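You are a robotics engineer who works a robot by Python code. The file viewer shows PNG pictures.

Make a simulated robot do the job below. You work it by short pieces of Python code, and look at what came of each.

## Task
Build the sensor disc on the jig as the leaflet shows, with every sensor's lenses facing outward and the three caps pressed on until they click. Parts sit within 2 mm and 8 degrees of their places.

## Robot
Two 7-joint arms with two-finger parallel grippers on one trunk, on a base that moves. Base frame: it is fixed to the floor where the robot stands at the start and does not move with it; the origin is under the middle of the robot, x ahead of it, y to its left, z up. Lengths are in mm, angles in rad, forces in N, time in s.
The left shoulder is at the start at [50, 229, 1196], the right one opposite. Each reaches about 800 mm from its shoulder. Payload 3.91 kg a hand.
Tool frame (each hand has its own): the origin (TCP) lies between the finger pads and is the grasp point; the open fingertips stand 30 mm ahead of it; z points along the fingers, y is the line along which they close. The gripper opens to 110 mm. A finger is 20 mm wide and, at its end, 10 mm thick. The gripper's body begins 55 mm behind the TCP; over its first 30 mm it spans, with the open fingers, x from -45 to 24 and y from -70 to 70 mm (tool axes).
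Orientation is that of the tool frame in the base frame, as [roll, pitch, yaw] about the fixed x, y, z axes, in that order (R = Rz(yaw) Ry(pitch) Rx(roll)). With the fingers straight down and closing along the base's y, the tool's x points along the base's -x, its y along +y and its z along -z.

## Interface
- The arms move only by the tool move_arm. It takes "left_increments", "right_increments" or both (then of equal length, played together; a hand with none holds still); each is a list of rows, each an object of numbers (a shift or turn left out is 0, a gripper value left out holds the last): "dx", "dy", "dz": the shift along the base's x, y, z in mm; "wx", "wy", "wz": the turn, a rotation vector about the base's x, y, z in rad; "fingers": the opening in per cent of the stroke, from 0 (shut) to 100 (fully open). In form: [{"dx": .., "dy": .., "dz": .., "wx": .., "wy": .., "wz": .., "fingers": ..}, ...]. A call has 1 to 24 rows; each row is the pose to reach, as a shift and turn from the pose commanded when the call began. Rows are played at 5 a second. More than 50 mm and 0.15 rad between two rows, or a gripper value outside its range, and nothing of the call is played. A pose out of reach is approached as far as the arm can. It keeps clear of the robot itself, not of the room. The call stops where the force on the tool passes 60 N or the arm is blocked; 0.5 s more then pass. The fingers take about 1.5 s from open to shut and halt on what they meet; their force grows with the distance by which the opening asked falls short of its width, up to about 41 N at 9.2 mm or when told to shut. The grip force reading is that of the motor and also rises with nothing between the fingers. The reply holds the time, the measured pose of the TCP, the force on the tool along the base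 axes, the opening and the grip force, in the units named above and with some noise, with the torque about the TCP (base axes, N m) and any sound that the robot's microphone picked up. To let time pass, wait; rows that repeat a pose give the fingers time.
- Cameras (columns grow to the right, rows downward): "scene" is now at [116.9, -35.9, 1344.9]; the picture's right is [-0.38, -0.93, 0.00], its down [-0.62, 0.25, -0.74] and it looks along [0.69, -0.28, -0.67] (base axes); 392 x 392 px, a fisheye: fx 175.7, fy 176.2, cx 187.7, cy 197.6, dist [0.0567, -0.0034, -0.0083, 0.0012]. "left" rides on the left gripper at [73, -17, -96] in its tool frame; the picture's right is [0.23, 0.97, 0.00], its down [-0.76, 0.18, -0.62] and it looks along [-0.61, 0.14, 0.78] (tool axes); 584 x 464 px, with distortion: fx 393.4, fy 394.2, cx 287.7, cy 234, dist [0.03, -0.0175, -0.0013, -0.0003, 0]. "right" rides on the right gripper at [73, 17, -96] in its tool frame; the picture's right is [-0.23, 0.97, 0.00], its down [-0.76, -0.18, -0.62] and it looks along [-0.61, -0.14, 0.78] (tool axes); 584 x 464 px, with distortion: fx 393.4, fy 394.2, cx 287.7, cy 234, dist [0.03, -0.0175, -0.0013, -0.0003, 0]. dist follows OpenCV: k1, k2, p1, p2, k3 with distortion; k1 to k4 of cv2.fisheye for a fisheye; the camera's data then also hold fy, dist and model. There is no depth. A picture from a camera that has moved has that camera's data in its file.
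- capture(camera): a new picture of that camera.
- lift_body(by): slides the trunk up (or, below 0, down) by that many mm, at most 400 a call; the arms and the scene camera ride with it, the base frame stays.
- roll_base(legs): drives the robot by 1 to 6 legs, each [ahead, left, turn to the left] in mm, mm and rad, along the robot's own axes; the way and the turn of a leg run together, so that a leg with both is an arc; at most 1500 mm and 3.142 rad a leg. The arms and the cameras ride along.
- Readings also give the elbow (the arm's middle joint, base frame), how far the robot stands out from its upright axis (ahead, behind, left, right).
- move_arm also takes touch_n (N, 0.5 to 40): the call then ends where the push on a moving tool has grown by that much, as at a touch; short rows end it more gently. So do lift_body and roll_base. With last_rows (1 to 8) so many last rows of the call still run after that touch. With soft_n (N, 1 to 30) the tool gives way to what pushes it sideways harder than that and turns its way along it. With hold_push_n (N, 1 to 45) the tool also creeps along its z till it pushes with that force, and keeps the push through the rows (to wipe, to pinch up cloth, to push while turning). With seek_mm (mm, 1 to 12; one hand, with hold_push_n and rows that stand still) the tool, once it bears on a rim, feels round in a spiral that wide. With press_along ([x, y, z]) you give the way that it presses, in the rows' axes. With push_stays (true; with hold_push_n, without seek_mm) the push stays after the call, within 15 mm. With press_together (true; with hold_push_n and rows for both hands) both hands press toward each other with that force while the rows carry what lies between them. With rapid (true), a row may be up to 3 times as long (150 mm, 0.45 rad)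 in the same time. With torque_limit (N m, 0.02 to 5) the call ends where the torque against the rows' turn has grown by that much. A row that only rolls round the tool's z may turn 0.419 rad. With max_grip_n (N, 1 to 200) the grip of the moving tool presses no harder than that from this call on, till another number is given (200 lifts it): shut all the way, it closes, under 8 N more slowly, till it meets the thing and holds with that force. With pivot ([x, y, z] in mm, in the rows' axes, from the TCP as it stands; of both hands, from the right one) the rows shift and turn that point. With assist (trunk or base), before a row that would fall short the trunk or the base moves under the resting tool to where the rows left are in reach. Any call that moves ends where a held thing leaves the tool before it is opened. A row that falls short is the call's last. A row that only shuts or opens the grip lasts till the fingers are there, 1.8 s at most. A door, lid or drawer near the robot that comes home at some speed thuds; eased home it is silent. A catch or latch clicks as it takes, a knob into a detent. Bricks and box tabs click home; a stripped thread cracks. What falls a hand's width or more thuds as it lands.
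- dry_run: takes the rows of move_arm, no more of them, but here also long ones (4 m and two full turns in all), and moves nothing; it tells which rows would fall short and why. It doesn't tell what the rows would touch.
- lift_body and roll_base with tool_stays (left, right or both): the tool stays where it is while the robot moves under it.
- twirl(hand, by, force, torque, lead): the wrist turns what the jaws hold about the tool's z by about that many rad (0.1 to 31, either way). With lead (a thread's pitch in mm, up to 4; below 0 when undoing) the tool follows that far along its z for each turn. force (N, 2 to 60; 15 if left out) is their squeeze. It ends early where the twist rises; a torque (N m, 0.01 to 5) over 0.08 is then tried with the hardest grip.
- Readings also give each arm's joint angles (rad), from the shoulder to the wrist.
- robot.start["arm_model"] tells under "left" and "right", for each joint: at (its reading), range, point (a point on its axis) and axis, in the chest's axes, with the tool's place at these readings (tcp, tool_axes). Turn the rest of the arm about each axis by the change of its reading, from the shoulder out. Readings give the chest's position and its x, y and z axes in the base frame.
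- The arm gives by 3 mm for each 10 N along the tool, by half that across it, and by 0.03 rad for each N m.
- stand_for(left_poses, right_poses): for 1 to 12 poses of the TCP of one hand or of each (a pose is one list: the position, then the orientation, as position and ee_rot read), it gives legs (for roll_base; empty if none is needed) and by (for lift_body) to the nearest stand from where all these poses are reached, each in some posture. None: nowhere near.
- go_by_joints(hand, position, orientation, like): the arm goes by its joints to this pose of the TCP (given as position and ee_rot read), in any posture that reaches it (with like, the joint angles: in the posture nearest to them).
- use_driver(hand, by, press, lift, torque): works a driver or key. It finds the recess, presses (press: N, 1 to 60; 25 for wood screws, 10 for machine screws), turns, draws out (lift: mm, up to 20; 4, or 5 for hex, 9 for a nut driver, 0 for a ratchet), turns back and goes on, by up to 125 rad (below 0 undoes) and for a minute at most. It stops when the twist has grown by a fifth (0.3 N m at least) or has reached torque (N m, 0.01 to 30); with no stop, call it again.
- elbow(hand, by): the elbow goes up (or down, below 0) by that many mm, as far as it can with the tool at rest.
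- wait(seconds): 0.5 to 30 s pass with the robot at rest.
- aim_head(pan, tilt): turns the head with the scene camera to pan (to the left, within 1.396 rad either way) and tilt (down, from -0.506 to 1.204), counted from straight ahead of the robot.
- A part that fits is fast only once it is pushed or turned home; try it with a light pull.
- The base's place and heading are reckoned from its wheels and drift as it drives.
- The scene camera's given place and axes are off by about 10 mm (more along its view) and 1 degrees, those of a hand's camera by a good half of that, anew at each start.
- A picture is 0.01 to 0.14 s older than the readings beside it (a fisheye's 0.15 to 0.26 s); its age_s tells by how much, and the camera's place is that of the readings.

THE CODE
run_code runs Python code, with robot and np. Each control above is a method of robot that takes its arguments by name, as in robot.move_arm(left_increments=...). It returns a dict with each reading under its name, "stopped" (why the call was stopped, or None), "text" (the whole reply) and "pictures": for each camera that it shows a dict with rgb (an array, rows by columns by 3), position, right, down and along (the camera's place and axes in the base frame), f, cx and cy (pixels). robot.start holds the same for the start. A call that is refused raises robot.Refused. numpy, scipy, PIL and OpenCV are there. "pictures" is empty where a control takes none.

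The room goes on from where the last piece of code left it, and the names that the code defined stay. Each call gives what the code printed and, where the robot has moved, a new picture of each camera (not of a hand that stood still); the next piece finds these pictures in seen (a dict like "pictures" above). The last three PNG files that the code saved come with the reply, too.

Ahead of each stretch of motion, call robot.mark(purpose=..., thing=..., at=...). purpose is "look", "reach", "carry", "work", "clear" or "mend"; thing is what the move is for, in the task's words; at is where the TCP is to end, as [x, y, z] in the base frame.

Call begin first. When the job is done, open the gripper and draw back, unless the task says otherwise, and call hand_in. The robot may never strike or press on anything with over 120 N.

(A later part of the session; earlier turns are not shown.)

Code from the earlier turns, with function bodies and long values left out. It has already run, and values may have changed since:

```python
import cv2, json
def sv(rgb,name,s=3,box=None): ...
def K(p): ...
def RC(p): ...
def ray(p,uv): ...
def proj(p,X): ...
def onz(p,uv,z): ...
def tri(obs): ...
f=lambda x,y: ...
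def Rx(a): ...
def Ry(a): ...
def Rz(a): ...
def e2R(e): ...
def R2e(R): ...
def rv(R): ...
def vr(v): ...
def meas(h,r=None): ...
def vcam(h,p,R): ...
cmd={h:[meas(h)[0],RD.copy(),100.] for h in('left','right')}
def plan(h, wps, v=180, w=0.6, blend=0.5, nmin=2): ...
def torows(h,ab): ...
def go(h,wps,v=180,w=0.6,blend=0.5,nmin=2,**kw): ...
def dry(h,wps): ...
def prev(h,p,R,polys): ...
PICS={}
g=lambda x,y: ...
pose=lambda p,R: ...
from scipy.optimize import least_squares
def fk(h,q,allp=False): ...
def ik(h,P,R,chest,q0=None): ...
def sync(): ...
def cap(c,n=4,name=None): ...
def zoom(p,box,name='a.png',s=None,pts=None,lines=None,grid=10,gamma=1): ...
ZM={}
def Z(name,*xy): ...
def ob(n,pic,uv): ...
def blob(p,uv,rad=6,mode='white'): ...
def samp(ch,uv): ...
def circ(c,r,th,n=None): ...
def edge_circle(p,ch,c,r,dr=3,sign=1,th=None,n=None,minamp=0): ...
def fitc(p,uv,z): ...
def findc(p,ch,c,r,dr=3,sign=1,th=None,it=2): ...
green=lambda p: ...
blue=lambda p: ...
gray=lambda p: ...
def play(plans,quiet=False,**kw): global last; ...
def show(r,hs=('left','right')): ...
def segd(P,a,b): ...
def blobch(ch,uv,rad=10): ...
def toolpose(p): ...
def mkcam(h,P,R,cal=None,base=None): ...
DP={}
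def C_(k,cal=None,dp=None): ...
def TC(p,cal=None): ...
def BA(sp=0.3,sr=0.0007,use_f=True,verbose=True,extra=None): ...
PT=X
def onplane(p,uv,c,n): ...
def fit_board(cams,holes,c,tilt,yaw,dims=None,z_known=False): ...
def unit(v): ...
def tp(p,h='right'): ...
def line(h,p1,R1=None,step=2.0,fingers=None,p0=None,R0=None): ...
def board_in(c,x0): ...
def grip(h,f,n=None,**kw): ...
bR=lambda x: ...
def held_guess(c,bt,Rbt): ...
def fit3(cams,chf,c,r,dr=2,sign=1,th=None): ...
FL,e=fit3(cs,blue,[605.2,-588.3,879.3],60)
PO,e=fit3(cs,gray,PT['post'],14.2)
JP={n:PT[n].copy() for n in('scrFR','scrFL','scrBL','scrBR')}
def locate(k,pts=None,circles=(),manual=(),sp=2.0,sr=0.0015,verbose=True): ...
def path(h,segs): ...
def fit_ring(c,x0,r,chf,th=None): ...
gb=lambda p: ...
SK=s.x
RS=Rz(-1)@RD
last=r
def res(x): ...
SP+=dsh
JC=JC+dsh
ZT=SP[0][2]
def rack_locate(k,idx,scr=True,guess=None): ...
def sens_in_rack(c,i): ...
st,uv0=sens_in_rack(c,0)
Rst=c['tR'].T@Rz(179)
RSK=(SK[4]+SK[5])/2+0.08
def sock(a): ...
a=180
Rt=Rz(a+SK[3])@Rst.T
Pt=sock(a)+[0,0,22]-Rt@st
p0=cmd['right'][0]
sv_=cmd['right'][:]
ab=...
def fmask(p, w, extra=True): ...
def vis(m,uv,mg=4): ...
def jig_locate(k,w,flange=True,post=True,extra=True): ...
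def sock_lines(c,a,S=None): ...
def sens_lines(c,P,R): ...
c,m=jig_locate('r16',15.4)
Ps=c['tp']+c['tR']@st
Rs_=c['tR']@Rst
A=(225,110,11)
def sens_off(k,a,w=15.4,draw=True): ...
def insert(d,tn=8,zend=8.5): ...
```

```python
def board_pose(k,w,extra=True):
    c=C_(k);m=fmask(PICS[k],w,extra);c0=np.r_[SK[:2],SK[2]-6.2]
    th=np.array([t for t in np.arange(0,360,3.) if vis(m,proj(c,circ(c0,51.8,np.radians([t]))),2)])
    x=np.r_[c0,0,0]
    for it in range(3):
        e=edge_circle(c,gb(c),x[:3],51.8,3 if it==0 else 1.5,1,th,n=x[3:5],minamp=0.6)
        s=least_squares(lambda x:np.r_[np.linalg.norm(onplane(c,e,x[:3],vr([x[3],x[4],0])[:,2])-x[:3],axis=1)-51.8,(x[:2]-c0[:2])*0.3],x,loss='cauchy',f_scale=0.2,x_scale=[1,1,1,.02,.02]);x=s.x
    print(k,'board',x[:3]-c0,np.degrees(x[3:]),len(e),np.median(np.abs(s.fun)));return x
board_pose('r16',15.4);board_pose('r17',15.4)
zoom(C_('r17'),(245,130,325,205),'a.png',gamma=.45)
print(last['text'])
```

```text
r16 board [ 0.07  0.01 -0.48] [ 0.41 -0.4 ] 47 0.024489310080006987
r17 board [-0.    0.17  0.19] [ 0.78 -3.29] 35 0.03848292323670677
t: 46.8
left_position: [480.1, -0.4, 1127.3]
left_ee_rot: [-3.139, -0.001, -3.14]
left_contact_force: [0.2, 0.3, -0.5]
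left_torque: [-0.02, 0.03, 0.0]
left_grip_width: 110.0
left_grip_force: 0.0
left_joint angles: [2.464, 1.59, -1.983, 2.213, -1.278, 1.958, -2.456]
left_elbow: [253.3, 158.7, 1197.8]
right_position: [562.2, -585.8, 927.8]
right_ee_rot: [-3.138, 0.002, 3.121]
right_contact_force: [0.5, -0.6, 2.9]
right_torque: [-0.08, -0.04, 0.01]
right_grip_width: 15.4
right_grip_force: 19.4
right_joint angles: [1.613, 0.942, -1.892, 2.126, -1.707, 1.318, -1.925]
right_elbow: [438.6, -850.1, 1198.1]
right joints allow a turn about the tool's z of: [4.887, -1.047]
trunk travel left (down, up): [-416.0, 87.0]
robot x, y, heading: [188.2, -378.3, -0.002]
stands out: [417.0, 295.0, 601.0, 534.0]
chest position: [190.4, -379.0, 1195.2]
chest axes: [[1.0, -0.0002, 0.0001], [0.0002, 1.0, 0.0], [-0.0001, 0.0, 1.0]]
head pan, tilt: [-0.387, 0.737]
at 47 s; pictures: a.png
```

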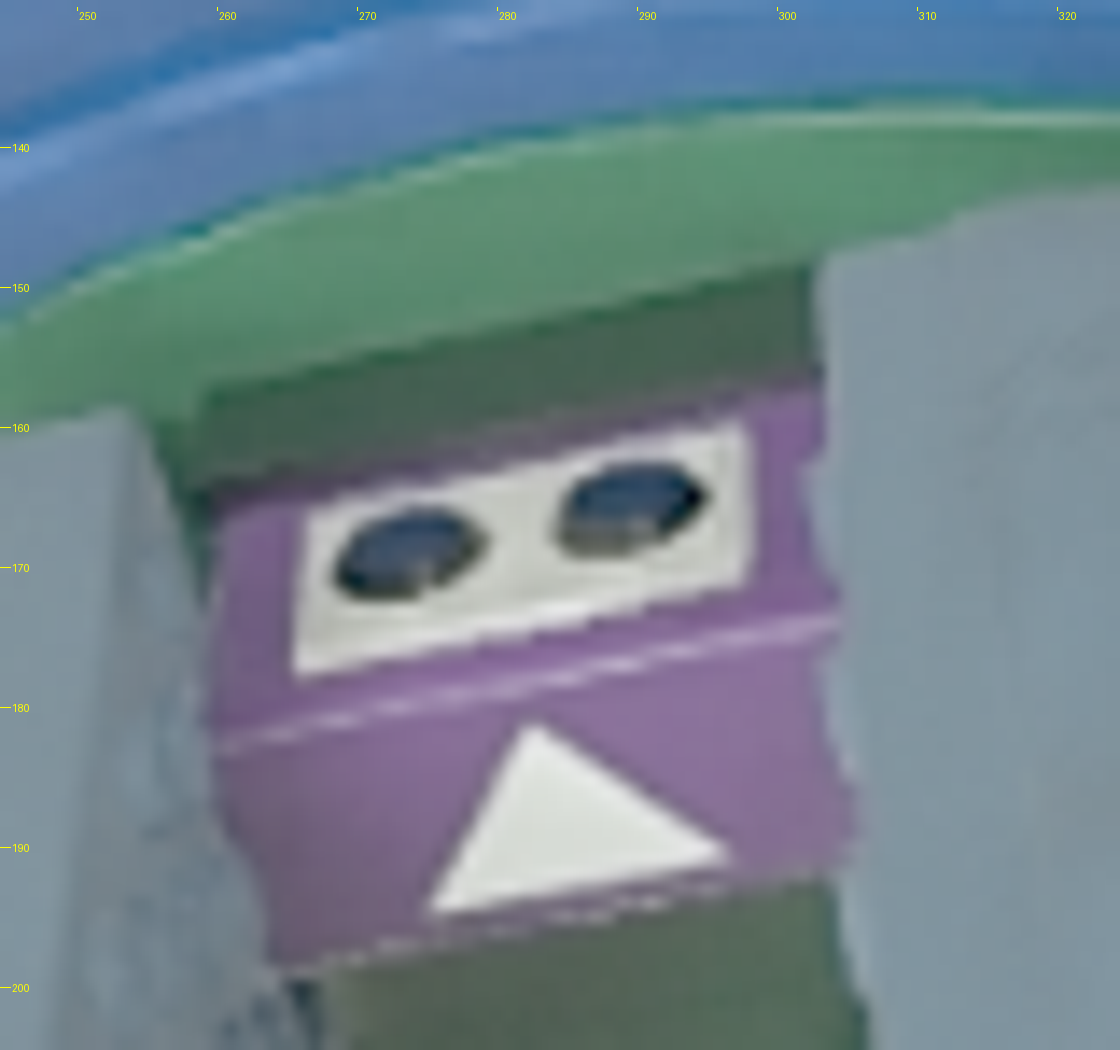

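```python
robot.mark(purpose='work',thing='sensor 1',at=[562,-586,926])
r=play({'right':path('right',[(cmd['right'][0]+[0,0,-2],1)])})
cap('right',6,'r18');d,dR=sens_off('r18',180);x=board_pose('r18',15.4)
```

```text
right t 47.5 p [562.3, -585.8, 927.6] e [-3.138, 0.002, 3.121] F [-0.4, -0.8, 7.7] T [-0.09, 0.02, -0.02] w 15.4 g 19.1 
   q [1.613, 0.941, -1.892, 2.124, -1.707, 1.318, -1.925] chest [190.1, -378.9, 1195.2]
   right joints allow a turn about the tool's z of : [4.887, -1.047]
locate r18 [-1.47  0.73  0.2 ] [-0.35 -0.45  0.22] px res [[-0.3, -0.2], [-0.7, 0.2]] circ [(28, 0.1), (8, 0.16)]
offset (radial,tang,z) [ 0.23 -0.51  9.63] rot [-0.31 -0.13  0.09] slip px [ 0.07 -0.03]
r18 board [0.01 0.16 0.11] [ 0.78 -3.31] 35 0.034890187636449355
at 48 s; pictures: scene, a.png
```

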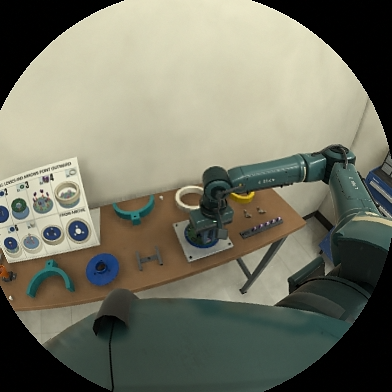

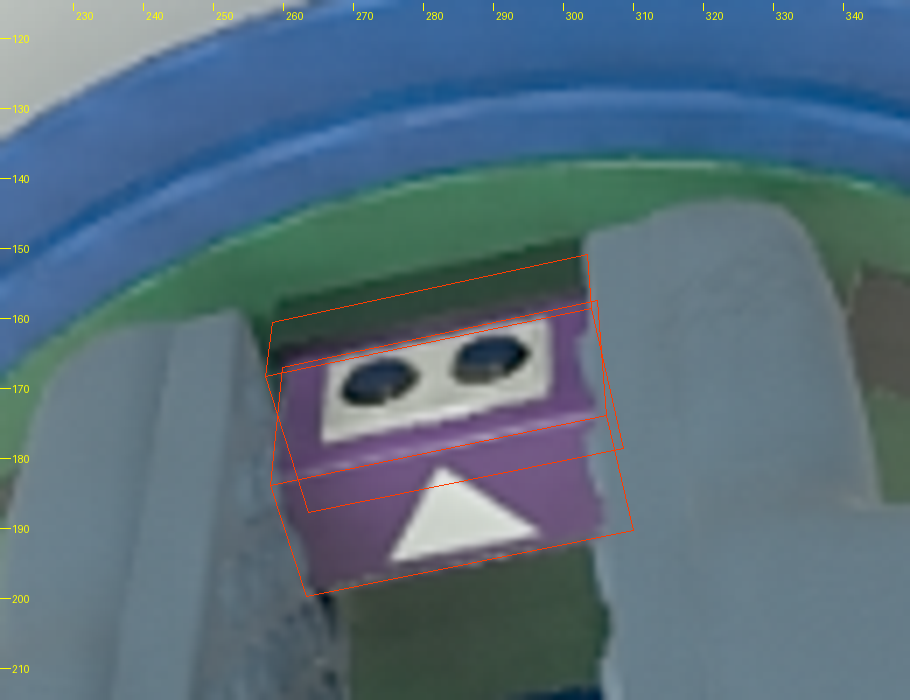

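```python
robot.mark(purpose='clear',thing='sensor 1',at=[562,-586,960])
def release(f=20,up=2.5):
    p=cmd['right'][0]+[0,0,up];R=cmd['right'][1]
    return play({'right':[(p,R,cmd['right'][2]),(p,R,f)]})
r=release()
def seated(k,a,w=22):
    cap('right',6,k);c,m=jig_locate(k,w);x=board_pose(k,w)
    uv=blob(c,blob(c,proj(c,sock(a)+[0,0,12]),14),14)
    for z in(11,12,13): print('  if top at',z,Rz(a+SK[3]).T@(onz(c,uv,SK[2]+z)-sock(a))+[0.72,0,0])
    zoom(c,(220,115,350,215),'a.png',s=7,gamma=.6,lines=sock_lines(c,a)[1:]+sens_lines(c,sock(a)+[0,0,12],Rz(a+SK[3])))
seated('r19',180)
```

```text
right t 48.2 p [562.1, -585.6, 927.6] e [-3.134, 0.0, 3.122] F [1.3, -0.3, -0.3] T [-0.02, 0.01, 0.0] w 22.1 g 0.0 
   q [1.613, 0.941, -1.892, 2.126, -1.707, 1.319, -1.925] chest [190.5, -379.0, 1195.0]
   right joints allow a turn about the tool's z of : [4.887, -1.047]
locate r19 [-1.54  0.74  0.19] [-0.37 -0.9   0.01] px res [[-0.2, -0.2], [-0.8, 0.2]] circ [(26, 0.09), (21, 0.11)]
r19 board [ 0.03  0.09 -0.42] [ 0.41 -0.41] 28 0.02887201358616167
  if top at 11 [-0.56 -0.41 11.  ]
  if top at 12 [ 0.06 -0.56 12.  ]
  if top at 13 [ 0.67 -0.72 13.  ]
at 48 s; pictures: scene, right, a.png
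```

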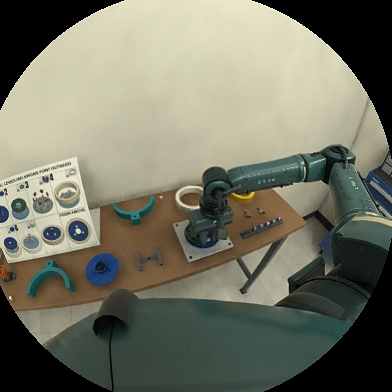

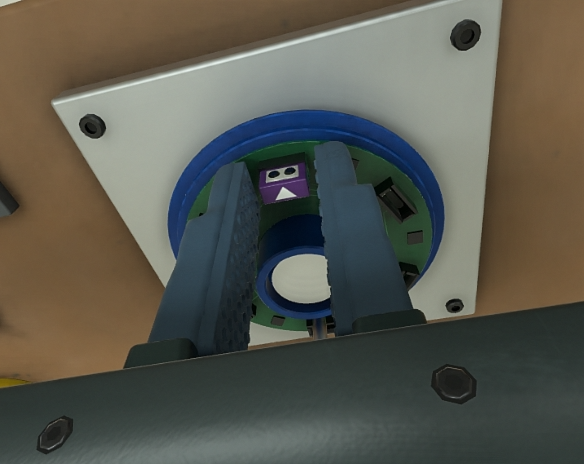

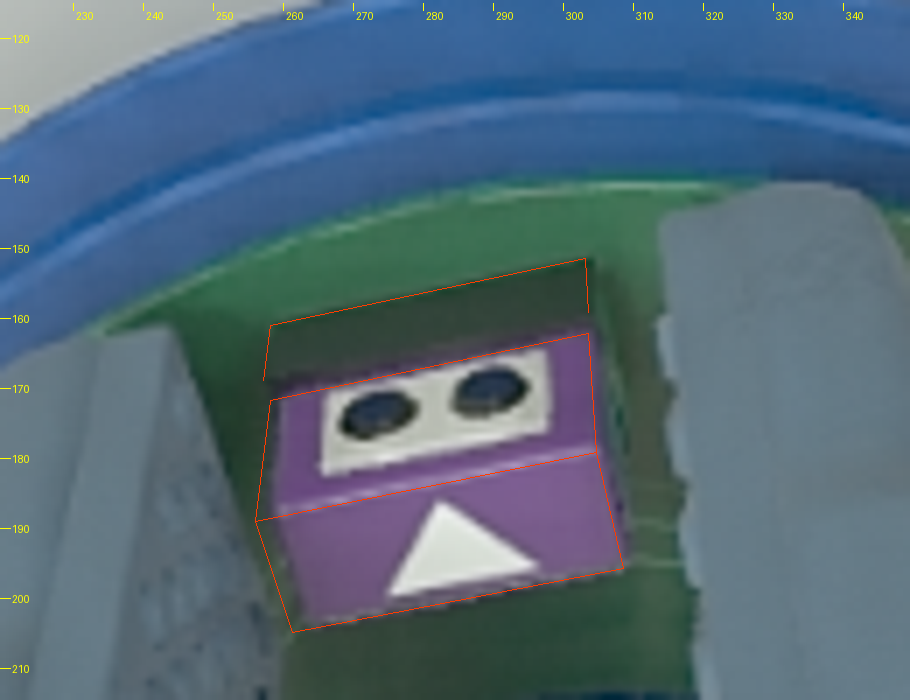

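```python
def hop(h,Pt,Rt,ztop,f=None,v=150,w=0.7,lift=10,down=8,via=None,yaw=None):
    # straight up, one arch, straight down; the turn is spread over the arch
    p0,R0,f0=cmd[h];f=f0 if f is None else f
    a=p0+[0,0,lift];b=np.array(Pt,float)+[0,0,down]
    ab=[(p0+[0,0,lift*0.35],R0,f0),(a,R0,f0)]
    u=np.linspace(0,1,201);sm=lambda x:(lambda y:y*y*(3-2*y))(np.clip(x,0,1))
    s=sm((u-0.08)/0.84);P=a+np.outer(s,b-a)
    if via is not None: P[:,:2]+=np.outer(4*s*(1-s),via)
    P[:,2]=np.where(u<0.5,a[2]+(ztop-a[2])*np.sin(np.clip(u/0.33,0,1)*np.pi/2),b[2]+(ztop-b[2])*np.sin(np.clip((1-u)/0.33,0,1)*np.pi/2))
    if yaw is None: W=rv(Rt@R0.T);Rf=lambda k:vr(W*k)@R0;ang=np.linalg.norm(W)
    else: W=rv(Rt@(Rz(yaw)@R0).T);Rf=lambda k:vr(W*k)@Rz(yaw*k)@R0;ang=np.linalg.norm(W+[0,0,np.radians(yaw)])*1.02
    sr=sm((u-0.04)/0.92)
    vv=v*np.clip(0.4+3*np.minimum(u,1-u),0,1)[1:]
    dt=np.maximum(np.linalg.norm(np.diff(P,axis=0),axis=1)/vv,np.diff(sr)*ang/w);T=np.r_[0,np.cumsum(dt)];n=int(np.ceil(T[-1]/0.2))
    for t in np.linspace(0,T[-1],n+1)[1:]:
        ab.append((np.array([np.interp(t,T,P[:,j]) for j in range(3)]),Rf(np.interp(t,T,sr)),f))
    if down>0: ab+=[(Pt+np.array([0,0,down*0.4]),Rt,f),(np.array(Pt,float),Rt,f)]
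    return ab
NP=[19]
def pic(h='right',n=5):
    NP[0]+=1;k=h[0]+str(NP[0]);cap(h,n,k);return k
def to_rack(i,flip,yaw=None):
    Rt=Rz(-180*flip)@RS;Pt=SP[i]+[-0.72,0,39]
    robot.mark(purpose='reach',thing='sensor %d'%(i+1),at=[float(Pt[0]),float(Pt[1]),float(Pt[2]-17)])
    return play({'right':hop('right',Pt,Rt,965,19,yaw=yaw)})
def rack_meas(i):
    k=pic();m=fmask(PICS[k],last['right_grip_width'],False);c=C_(k)
    idx=[j for j in range(i,6) if j==i or vis(m,proj(c,SP[j]),10)]
    c=rack_locate(k,idx,scr=vis(m,proj(c,JP['scrFR']),14));st,uv=sens_in_rack(c,i);return c,st,uv
def take(i):
    global st,uv0,Rst
    c,s_,uv=rack_meas(i)
    p0=cmd['right'][0];d=cmd['right'][1]@((s_-[0,0,22.3])*[0.6,0.6,1]);assert np.abs(d[:2]).max()<4
    r=play({'right':path('right',[(p0+[d[0],d[1],-6],3.5),(p0+d,4.5)])},touch_n=4)
    c,s_,uv=rack_meas(i)
    assert not r['stopped'] and abs(s_[1])<1.6 and abs(s_[0])<3
    r=grip('right',0,20)
    c,st,uv0=rack_meas(i);Rst=c['tR'].T@Rz(179)
r=to_rack(1,0);take(1)
```

```text
right t 51.2 p [552.5, -770.3, 922.4] e [-3.138, 0.002, 3.122] F [-0.7, 0.2, 0.0] T [-0.03, 0.01, 0.01] w 22.1 g 0.0 
   q [1.609, 1.442, -1.894, 2.014, -1.696, 1.314, -2.534] chest [190.3, -378.3, 1195.1]
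   right joints allow a turn about the tool's z of : [5.411, -0.349]
locate r20 [-1.16  2.17 -0.62] [ 0.09  0.06 -0.16] px res [[-0.0, -0.0], [0.1, 0.0], [-0.1, -0.0]] circ []
sensor in tool [-0.27 -0.45 36.96] [284.92 171.38]
right t 52.4 p [551.1, -768.9, 907.6] e [-3.136, 0.001, 3.124] F [-0.3, 0.1, 0.3] T [0.0, -0.02, -0.05] w 22.1 g 0.0 
   q [1.578, 1.431, -1.908, 2.002, -1.717, 1.274, -2.529] chest [190.3, -378.3, 1195.1]
   right joints allow a turn about the tool's z of : [5.411, -0.349]
locate r21 [-0.22  1.6   0.22] [-0.12  0.01  0.04] px res [[0.0, -0.1], [0.0, 0.1], [-0.1, -0.0]] circ []
sensor in tool [-1.27 -0.5  22.85] [285.48 194.68]
right t 53.2 p [551.1, -769.0, 907.6] e [-3.136, 0.0, 3.123] F [0.4, 1.0, 0.5] T [-0.01, -0.03, 0.02] w 15.3 g 18.1 
   q [1.578, 1.431, -1.908, 2.002, -1.717, 1.274, -2.529] chest [190.2, -378.3, 1195.1]
   left_mean force : [-0.02, 0.05, 0.24]
   right_mean force : [0.21, 0.0, -0.02]
   right joints allow a turn about the tool's z of : [5.411, -0.349]
locate r22 [ 0.08  1.14 -0.31] [-0.07 -0.    0.02] px res [[-0.1, -0.0], [0.3, 0.0], [-0.2, -0.0]] circ []
sensor in tool [-0.93  0.01 22.33] [286.73 194.4 ]
at 53 s; pictures: scene, right
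```

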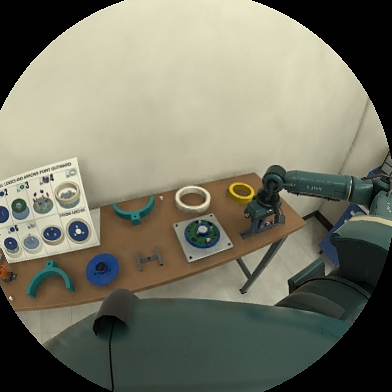

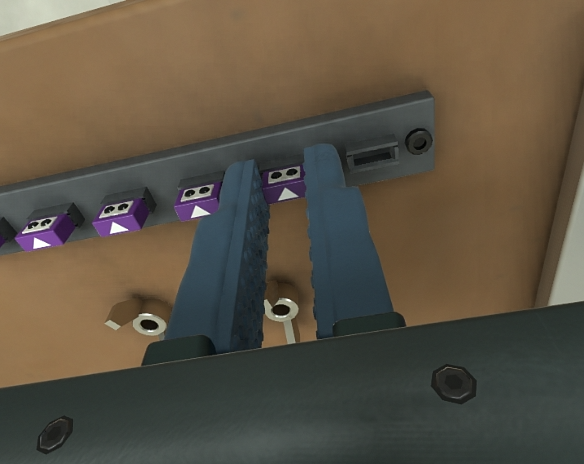

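```python
c=C_('r22');JP_rackL=onz(c,blob(c,(418,142),20,'dark'),PT['rackL'][2]);print(JP_rackL,PT['rackL'])
def to_sock(i,a,yaw=None,ztop=972):
    Rt=Rz(a+SK[3])@Rst.T;Pt=sock(a)+[0,0,22]-Rt@st
    robot.mark(purpose='carry',thing='sensor %d'%(i+1),at=[float(Pt[0]),float(Pt[1]),float(Pt[2]-10)])
    return play({'right':hop('right',Pt,Rt,ztop,yaw=yaw)})
r=to_sock(1,120);d,dR=sens_off(pic(),120)
```

```text
[ 551.97 -723.85  869.67] [ 551.84 -722.69  869.67]
right t 56.7 p [582.6, -549.2, 939.7] e [-3.133, 0.004, 2.076] F [0.8, -0.6, 0.0] T [0.04, -0.02, 0.01] w 15.3 g 18.4 
   q [1.634, 0.794, -1.873, 2.033, -1.644, 1.33, -0.834] chest [191.0, -378.8, 1196.7]
   right joints allow a turn about the tool's z of : [3.84, -2.094]
locate r23 [-0.48  1.23  1.03] [-0.53  0.45  0.24] px res [[0.2, 0.2], [-1.6, -0.1]] circ [(26, 0.08), (13, 0.14)]
offset (radial,tang,z) [ 0.2   1.39 21.1 ] rot [-0.26  0.02  0.26] slip px [0.07 0.11]
at 57 s; pictures: scene, right, a.png
```

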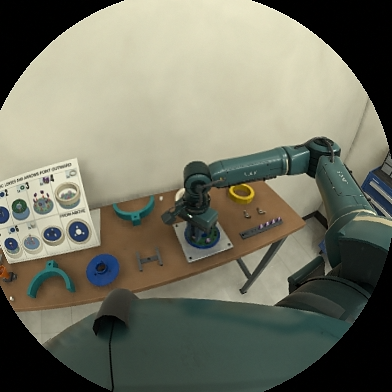

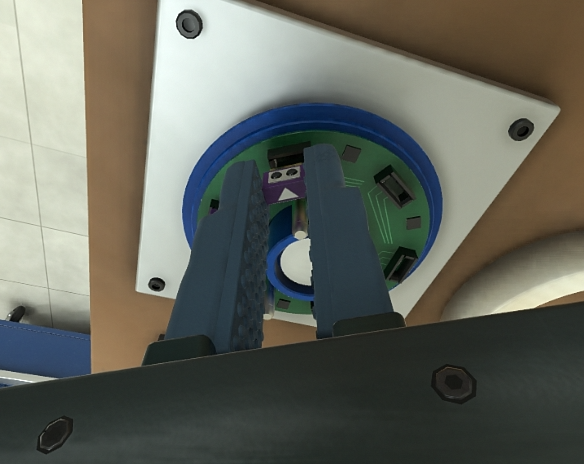

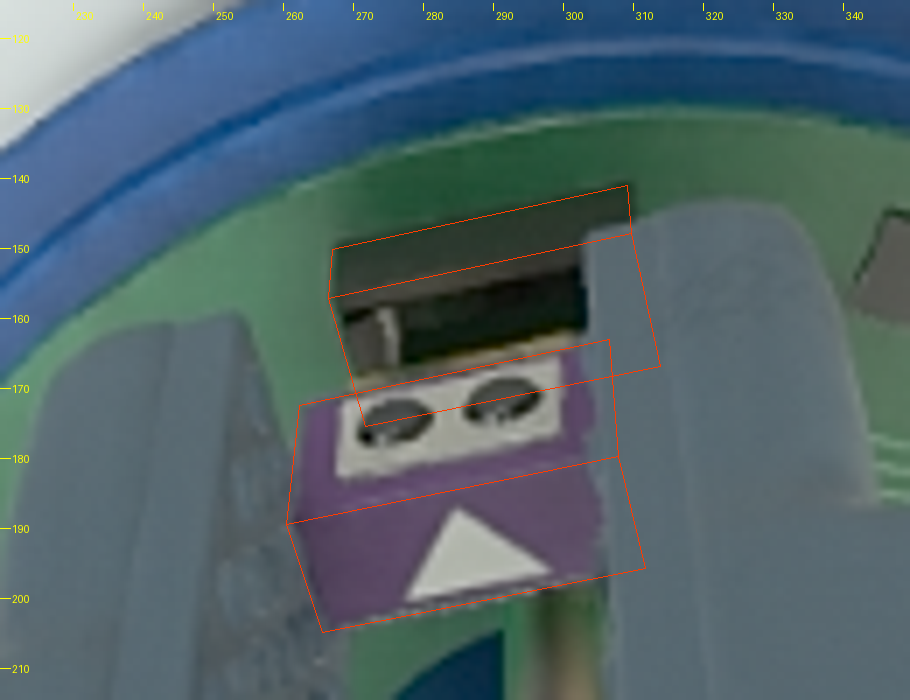

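```python
r=insert(d,tn=8,zend=7.5);k=pic();d,dR=sens_off(k,120);x=board_pose(k,15.4)
```

```text
right t 58.8 p [584.2, -547.6, 927.8] e [-3.133, 0.006, 2.076] F [-1.6, -1.1, 6.4] T [-0.13, 0.03, 0.0] w 15.3 g 18.2 
   q [1.609, 0.782, -1.881, 2.016, -1.669, 1.312, -0.831] chest [190.5, -378.8, 1197.0]
   right joints allow a turn about the tool's z of : [3.84, -2.094]
locate r24 [-0.65  0.55  0.18] [-0.94  0.48  1.17] px res [[0.1, 0.4], [-1.1, -0.2]] circ [(27, 0.08), (10, 0.31)]
offset (radial,tang,z) [ 0.54 -0.61 10.48] rot [-0.37 -0.02  0.13] slip px [0.05 0.08]
r24 board [0.08 0.08 0.93] [-3.22 -3.51] 28 0.03085303546087914
at 59 s; pictures: scene, right, a.png
```

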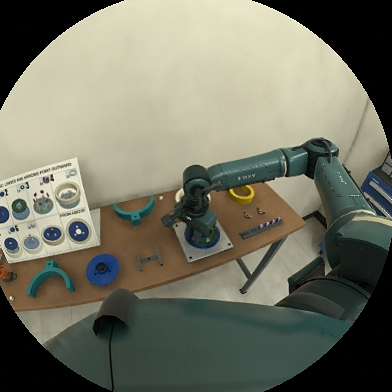

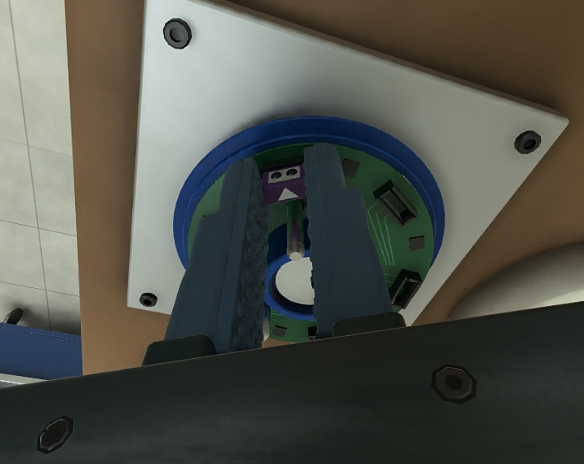

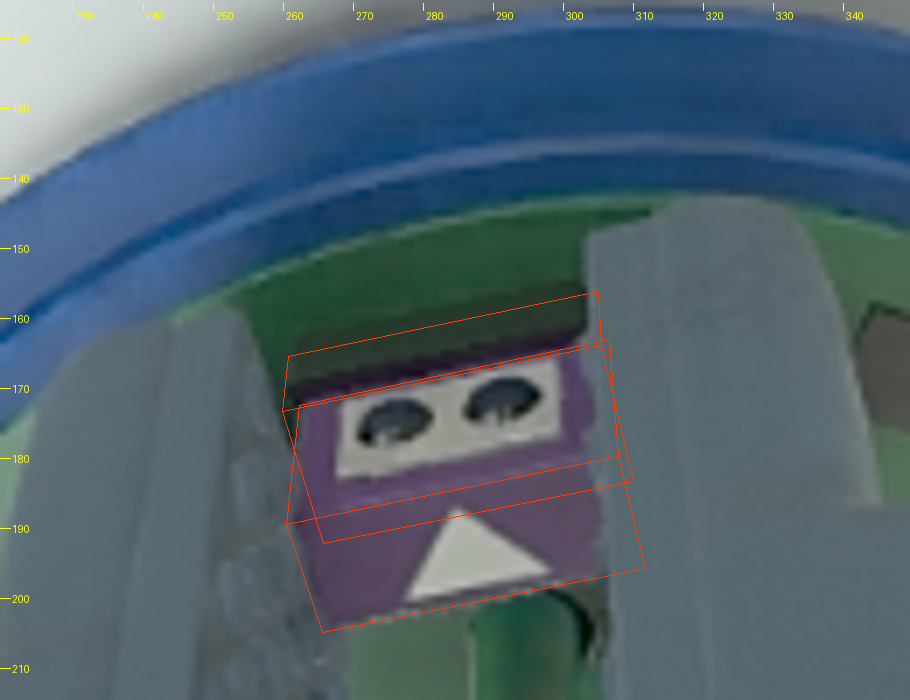

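```python
robot.mark(purpose='clear',thing='sensor 2',at=[584,-548,960])
r=release();seated('r24b',120)
```

```text
right t 59.5 p [584.4, -547.2, 927.6] e [-3.128, 0.0, 2.074] F [0.5, -1.1, -0.5] T [-0.02, 0.06, 0.04] w 22.2 g 0.0 
   q [1.607, 0.782, -1.881, 2.011, -1.66, 1.312, -0.838] chest [191.0, -378.8, 1196.8]
   right joints allow a turn about the tool's z of : [3.84, -2.094]
locate r24b [-1.32  1.73 -1.67] [-14.9    0.24   0.6 ] px res [[-0.1, 0.2], [-0.1, 0.1]] circ [(24, 0.03), (20, 0.08)]
r24b board [0.06 0.07 1.16] [-2.13  0.19] 18 0.020965256302211088
  if top at 11 [-0.14 -0.3  11.  ]
  if top at 12 [ 0.52 -0.47 12.  ]
  if top at 13 [ 1.17 -0.65 13.  ]
at 60 s; pictures: scene, right, a.png
```

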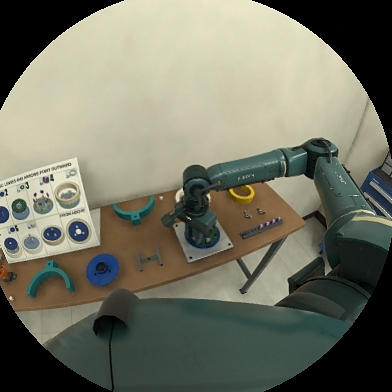

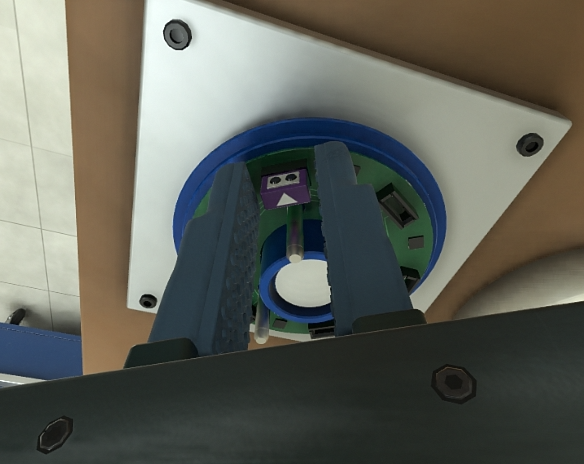

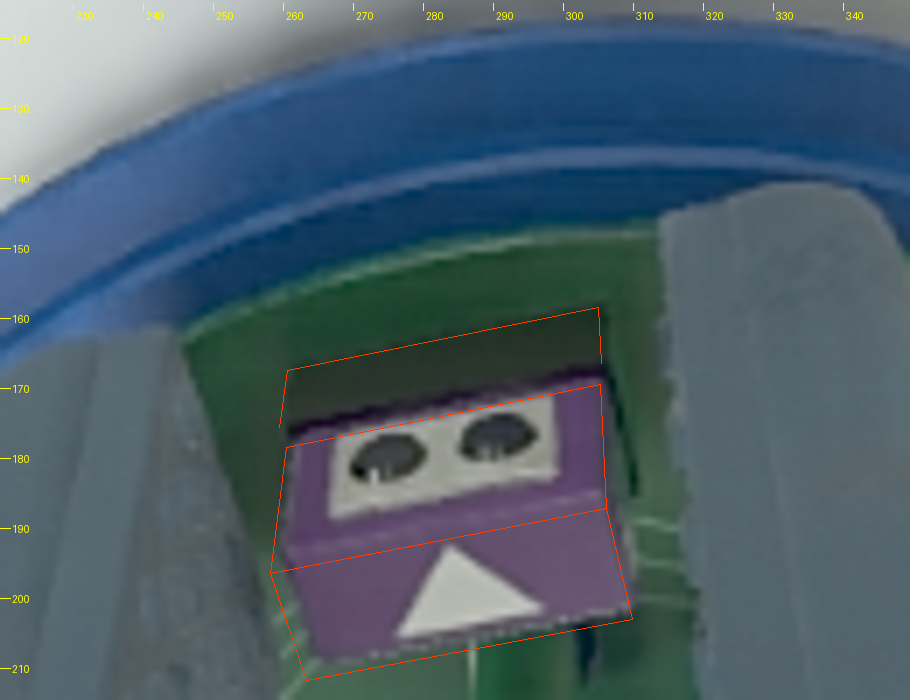

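```python
JP2={'rackL':JP_rackL}
def rack_meas(i):
    k=pic();m=fmask(PICS[k],last['right_grip_width'],False);g=np.array([-0.7,1.3,0,0,0,0]);c=C_(k,None,g);man=[]
    for j in range(i,6):
        uv=proj(c,SP[j])
        if j==i or vis(m,uv,12): man.append((SP[j],blob(c,blob(c,uv,13),13)))
    for n,X in JP2.items():
        uv=proj(c,X)
        if vis(m,uv,18): man.append((X,blob(c,uv,20,'dark')))
    c=locate(k,[],[],manual=man,sp=1.0);st,uv=sens_in_rack(c,i);return c,st,uv
r=to_rack(2,0);take(2)
r=to_sock(2,60);k=pic();d,dR=sens_off(k,60);x=board_pose(k,15.4)
```

```text
right t 63.0 p [549.6, -800.9, 921.3] e [-3.14, -0.002, 3.121] F [0.1, -0.1, -0.4] T [0.0, 0.01, 0.03] w 22.2 g 0.1 
   q [1.59, 1.491, -1.873, 1.951, -1.677, 1.312, -2.646] chest [191.0, -378.8, 1196.9]
   right joints allow a turn about the tool's z of : [5.585, -0.349]
locate r25 [-0.16  1.01  0.06] [-0.18 -0.12 -0.99] px res [[1.1, -0.3], [-0.0, -0.1], [-0.1, 0.1], [-0.1, 0.3]] circ []
sensor in tool [-0.57 -0.4  36.02] [285.24 173.34]
right t 64.1 p [550.0, -802.2, 908.9] e [-3.14, -0.002, 3.121] F [-0.2, 0.4, 0.1] T [-0.02, -0.02, -0.02] w 22.2 g 0.0 
   q [1.564, 1.478, -1.885, 1.937, -1.691, 1.274, -2.642] chest [191.1, -378.9, 1196.9]
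   right joints allow a turn about the tool's z of : [5.585, -0.349]
locate r26 [0.22 1.64 0.04] [-0.74 -0.09 -0.31] px res [[1.4, -0.4], [0.1, -0.0], [-0.2, 0.2], [-0.1, 0.1]] circ []
sensor in tool [-0.09 -0.12 23.09] [285.77 191.15]
right t 65.0 p [550.4, -801.7, 909.0] e [-3.138, -0.002, 3.126] F [-0.2, 0.5, 0.5] T [-0.03, 0.01, -0.02] w 15.0 g 19.6 
   q [1.564, 1.477, -1.885, 1.937, -1.693, 1.276, -2.646] chest [191.0, -378.9, 1196.9]
   left_mean force : [-0.21, -0.06, 0.18]
   right_mean force : [0.16, -0.71, 0.29]
   right joints allow a turn about the tool's z of : [5.585, -0.349]
locate r27 [-1.29  1.05 -0.71] [ 1.47 -0.12 -3.7 ] px res [[-1.3, -0.1], [0.1, -0.3], [-0.0, 0.0], [0.2, 0.4]] circ []
sensor in tool [-0.19  0.01 23.86] [286.19 190.09]
right t 69.6 p [627.6, -549.9, 941.2] e [-3.135, 0.0, 1.022] F [0.2, -0.4, -0.4] T [0.01, -0.01, -0.03] w 15.0 g 19.5 
   q [1.635, 0.737, -1.862, 1.855, -1.587, 1.321, 0.091] chest [191.1, -378.8, 1196.3]
   right joints allow a turn about the tool's z of : [2.793, -2.967]
locate r28 [-0.86  1.8  -2.14] [-0.15  0.62  0.04] px res [[0.3, 0.6], [-1.3, 1.1]] circ [(27, 0.07), (11, 0.16)]
offset (radial,tang,z) [-0.31  1.05 21.35] rot [ 0.06  0.46 -0.31] slip px [0.23 0.33]
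r28 board [ 0.16 -0.01 -0.22] [-0.44  0.24] 49 0.0255979898981451
at 70 s; pictures: scene, right, a.png
```

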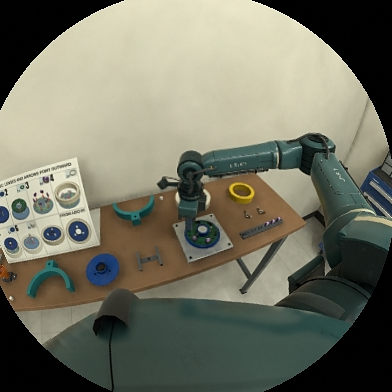

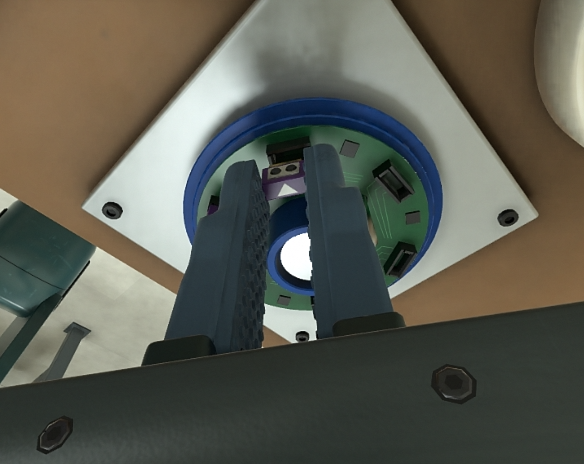

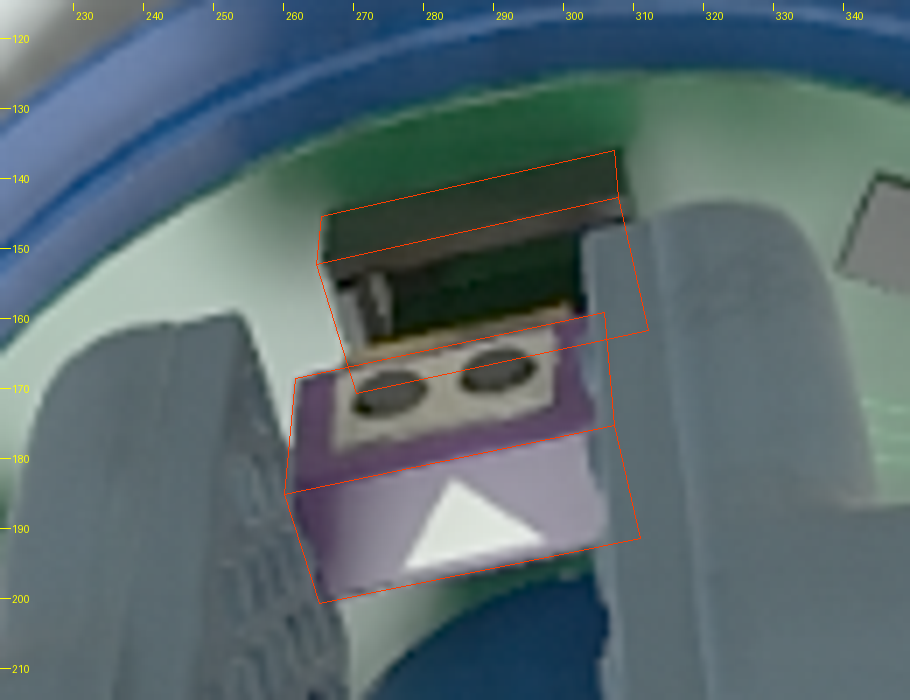

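```python
def finish(i,a,d):
    r=insert(d,tn=8,zend=7.5);k=pic();d,dR=sens_off(k,a)
    if d[2]<11.5:
        robot.mark(purpose='clear',thing='sensor %d'%(i+1),at=[float(cmd['right'][0][0]),float(cmd['right'][0][1]),960])
        r=release();seated(k+'b',a)
finish(2,60,d+Rz(59)@[0.2,0,0])
```

```text
right t 72.0 p [627.6, -548.8, 929.0] e [-3.136, 0.001, 1.022] F [-1.2, -1.1, 7.7] T [-0.09, -0.01, -0.01] w 15.0 g 19.8 
   q [1.613, 0.731, -1.871, 1.845, -1.609, 1.302, 0.093] chest [190.6, -378.7, 1196.4]
   right joints allow a turn about the tool's z of : [2.793, -2.967]
locate r29 [-0.66  1.75  0.12] [-0.31  0.7   0.02] px res [[0.2, 0.6], [-1.8, 1.0]] circ [(27, 0.06), (11, 0.18)]
offset (radial,tang,z) [0.05 1.16 9.96] rot [-0.09  0.27 -0.21] slip px [0.15 0.2 ]
right t 72.7 p [627.5, -548.7, 928.9] e [-3.136, 0.003, 1.022] F [0.3, -1.0, -0.6] T [0.0, -0.01, 0.01] w 21.9 g 0.2 
   q [1.613, 0.73, -1.871, 1.847, -1.609, 1.304, 0.094] chest [191.0, -378.8, 1196.2]
   right joints allow a turn about the tool's z of : [2.793, -2.967]
locate r29b [-0.58  1.7   0.06] [-0.3   1.24 -0.  ] px res [[0.2, 0.6], [-1.8, 1.0]] circ [(24, 0.07), (19, 0.19)]
r29b board [-0.4   0.07  0.47] [-0.51  0.65] 27 0.031282557217906515
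  if top at 11 [-0.45  1.23 11.  ]
  if top at 12 [ 0.17  1.08 12.  ]
  if top at 13 [ 0.79  0.93 13.  ]
at 73 s; pictures: scene, right, a.png
```

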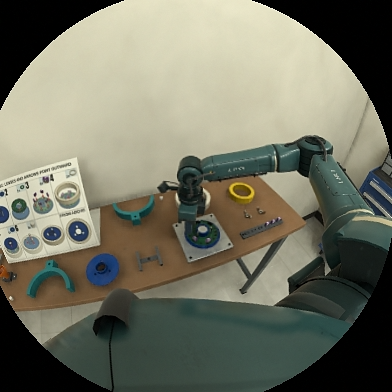

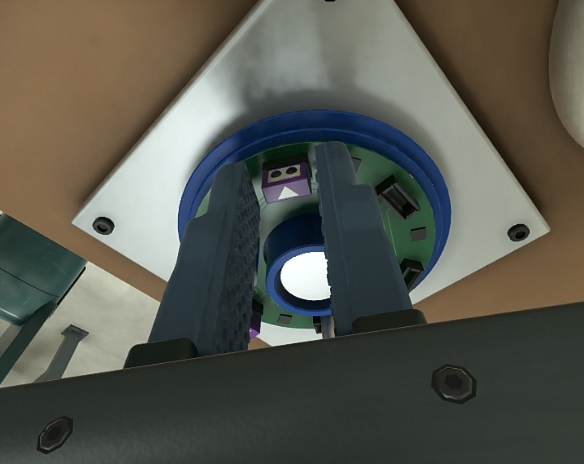

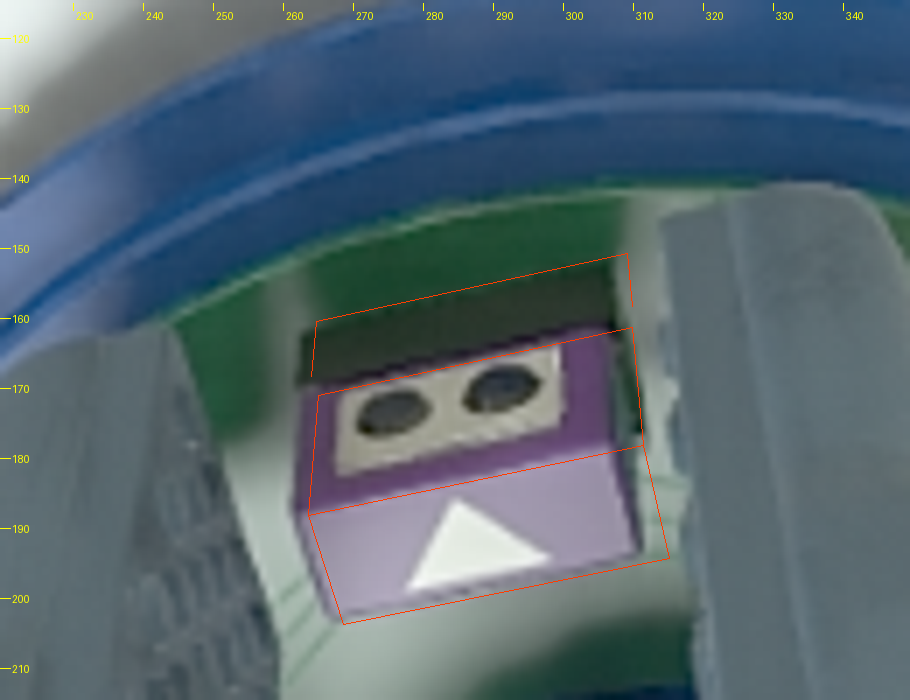

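```python
r=to_rack(3,0);take(3)
r=to_sock(3,0,yaw=-180,ztop=975);k=pic();d,dR=sens_off(k,0);x=board_pose(k,15.4)
```

```text
right t 77.3 p [548.3, -831.1, 923.1] e [-3.138, -0.004, 3.123] F [-0.5, 0.0, -0.1] T [0.01, 0.02, -0.03] w 21.9 g 0.1 
   q [1.628, 1.529, -1.892, 1.887, -1.655, 1.325, -2.754] chest [190.2, -378.5, 1192.6]
   right joints allow a turn about the tool's z of : [5.76, -0.175]
locate r30 [0.03 2.8  0.22] [-0.09  0.    0.18] px res [[0.1, -0.1], [-0.0, 0.1]] circ []
sensor in tool [-0.16 -1.12 37.53] [283.07 170.72]
right t 78.8 p [550.6, -832.1, 909.6] e [-3.138, -0.002, 3.121] F [-0.2, -0.5, 0.3] T [0.01, 0.0, -0.01] w 21.9 g 0.0 
   q [1.599, 1.515, -1.908, 1.871, -1.665, 1.279, -2.752] chest [190.1, -378.5, 1192.6]
   right joints allow a turn about the tool's z of : [5.76, -0.175]
locate r31 [-1.36  1.46  0.26] [-0.03  0.04 -0.13] px res [[0.1, -0.0], [-0.1, -0.0]] circ []
sensor in tool [ 0.06 -0.15 23.4 ] [285.57 190.31]
right t 79.4 p [550.6, -832.1, 909.5] e [-3.138, -0.002, 3.123] F [0.3, -0.8, 0.5] T [0.02, 0.0, 0.01] w 15.0 g 18.3 
   q [1.599, 1.517, -1.908, 1.871, -1.665, 1.279, -2.754] chest [190.1, -378.5, 1192.6]
   left_mean force : [-0.08, 0.05, 0.42]
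   right_mean force : [0.16, -0.18, -0.14]
   right joints allow a turn about the tool's z of : [5.76, -0.175]
locate r32 [-1.16  1.29 -0.03] [ 0.01  0.04 -0.1 ] px res [[0.1, -0.0], [-0.1, -0.0]] circ []
sensor in tool [ 0.28  0.11 22.93] [286.17 190.34]
Traceback (most recent call last):
  File "code51", line 3, in <module>
    r=to_sock(3,0,yaw=-180,ztop=975);k=pic();d,dR=sens_off(k,0);x=board_pose(k,15.4)
  File "code46", line 6, in to_sock
    return play({'right':hop('right',Pt,Rt,ztop,yaw=yaw)})
  File "code16", line 9, in play
    if 'every row is in reach' not in d: raise RuntimeError(d)
                                         ^^^^^^^^^^^^^^^^^^^^^
RuntimeError: right hand would fall short: row 14, 15 (row 14: joint 7 at its end (1 is at the shoulder); short by 7.0 mm and 2.269 rad; another posture of the arm reaches the last pose; with assist the robot looks for a place from which the rows are in reach)
at 79 s; pictures: scene, right
```

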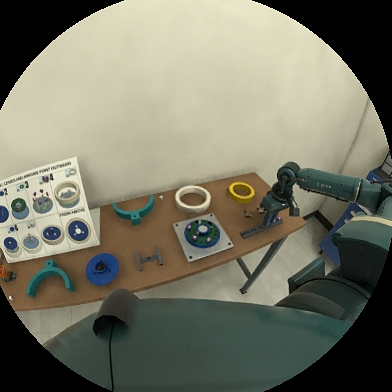

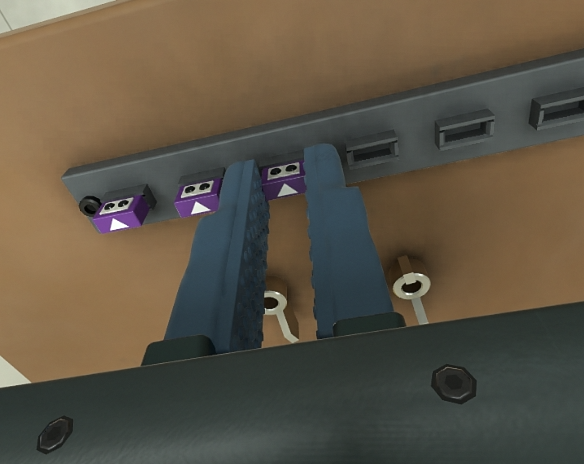

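```python
def torows(h,ab):
    p0,R0,f0=cmd[h];rows=[];fl=f0;wp=np.zeros(3)
    for p,R,fg in ab:
        d=p-p0;w=rv(R@R0.T);n=np.linalg.norm(w)
        if n>1e-6:
            w2=w*(1-2*np.pi/n)
            if np.linalg.norm(w2-wp)<np.linalg.norm(w-wp): w=w2
        wp=w
        r=dict(dx=float(d[0]),dy=float(d[1]),dz=float(d[2]),wx=float(w[0]),wy=float(w[1]),wz=float(w[2]))
        if fg!=fl: r['fingers']=float(fg);fl=fg
        rows.append(r)
    return rows
def hop(h,Pt,Rt,ztop,f=None,v=150,w=0.735,lift=10,down=8,via=None,yaw=None):
    p0,R0,f0=cmd[h];f=f0 if f is None else f
    a=p0+[0,0,lift];b=np.array(Pt,float)+[0,0,down]
    ab=[(p0+[0,0,lift*0.35],R0,f0),(a,R0,f0)] if lift>0 else []
    u=np.linspace(0,1,201);sm=lambda x:(lambda y:y*y*(3-2*y))(np.clip(x,0,1))
    s=sm((u-0.08)/0.84);P=a+np.outer(s,b-a)
    if via is not None: P[:,:2]+=np.outer(4*s*(1-s),via)
    P[:,2]=np.where(u<0.5,a[2]+(ztop-a[2])*np.sin(np.clip(u/0.33,0,1)*np.pi/2),b[2]+(ztop-b[2])*np.sin(np.clip((1-u)/0.33,0,1)*np.pi/2))
    if yaw is None: W=rv(Rt@R0.T);Rf=lambda k:vr(W*k)@R0;ang=np.linalg.norm(W)
    else: W=rv(Rt@(Rz(yaw)@R0).T);Rf=lambda k:vr(W*k)@Rz(yaw*k)@R0;ang=np.linalg.norm(W+[0,0,np.radians(yaw)])
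    vv=v*np.clip(0.4+3*np.minimum(u,1-u),0,1)[1:]
    T=np.r_[0,np.cumsum(np.linalg.norm(np.diff(P,axis=0),axis=1)/vv)];n=int(np.ceil(max(T[-1],ang/w)/0.2))
    wt=np.ones(n)
    if ang/w/0.2>n-1 and n<20: n+=1;wt=np.ones(n)
    if ang/w/0.2<=n-1 and n>2: wt[0]=wt[-1]=0.5
    for t,k in zip(np.linspace(0,T[-1],n+1)[1:],np.cumsum(wt)/wt.sum()):
        ab.append((np.array([np.interp(t,T,P[:,j]) for j in range(3)]),Rf(k),f))
    if down>0: ab+=[(Pt+np.array([0,0,down*0.4]),Rt,f),(np.array(Pt,float),Rt,f)]
    return ab
def playhop(h,ab,**kw):
    if 24<len(ab)<=26: play({h:ab[:2]},quiet=True,**kw);ab=ab[2:]
    return play({h:ab},**kw)
def to_sock(i,a,yaw=None,ztop=972):
    Rt=Rz(a+SK[3])@Rst.T;Pt=sock(a)+[0,0,22]-Rt@st
    robot.mark(purpose='carry',thing='sensor %d'%(i+1),at=[float(Pt[0]),float(Pt[1]),float(Pt[2]-10)])
    return playhop('right',hop('right',Pt,Rt,ztop,yaw=yaw,lift=14))
r=to_sock(3,0,yaw=-180,ztop=975);k=pic();d,dR=sens_off(k,0);x=board_pose(k,15.4)
```

```text
right t 85.2 p [646.3, -587.4, 938.4] e [-3.131, 0.001, -0.019] F [1.0, -0.6, -0.1] T [0.02, 0.03, 0.01] w 14.9 g 18.5 
   q [1.635, 0.81, -1.866, 1.792, -1.574, 1.311, 0.995] chest [189.8, -379.0, 1196.3]
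   right joints allow a turn about the tool's z of : [1.92, -4.014]
locate r33 [-1.64  1.88 -0.88] [0.13 0.52 0.12] px res [[0.4, 1.6], [-0.1, 1.8]] circ [(27, 0.08), (11, 0.2)]
offset (radial,tang,z) [-2.63  1.52 20.3 ] rot [0.41 0.16 0.14] slip px [-0.14  0.13]
r33 board [-0.61 -0.09 -0.7 ] [-0.24  0.38] 53 0.03447999796193102
at 85 s; pictures: scene, right, a.png
```

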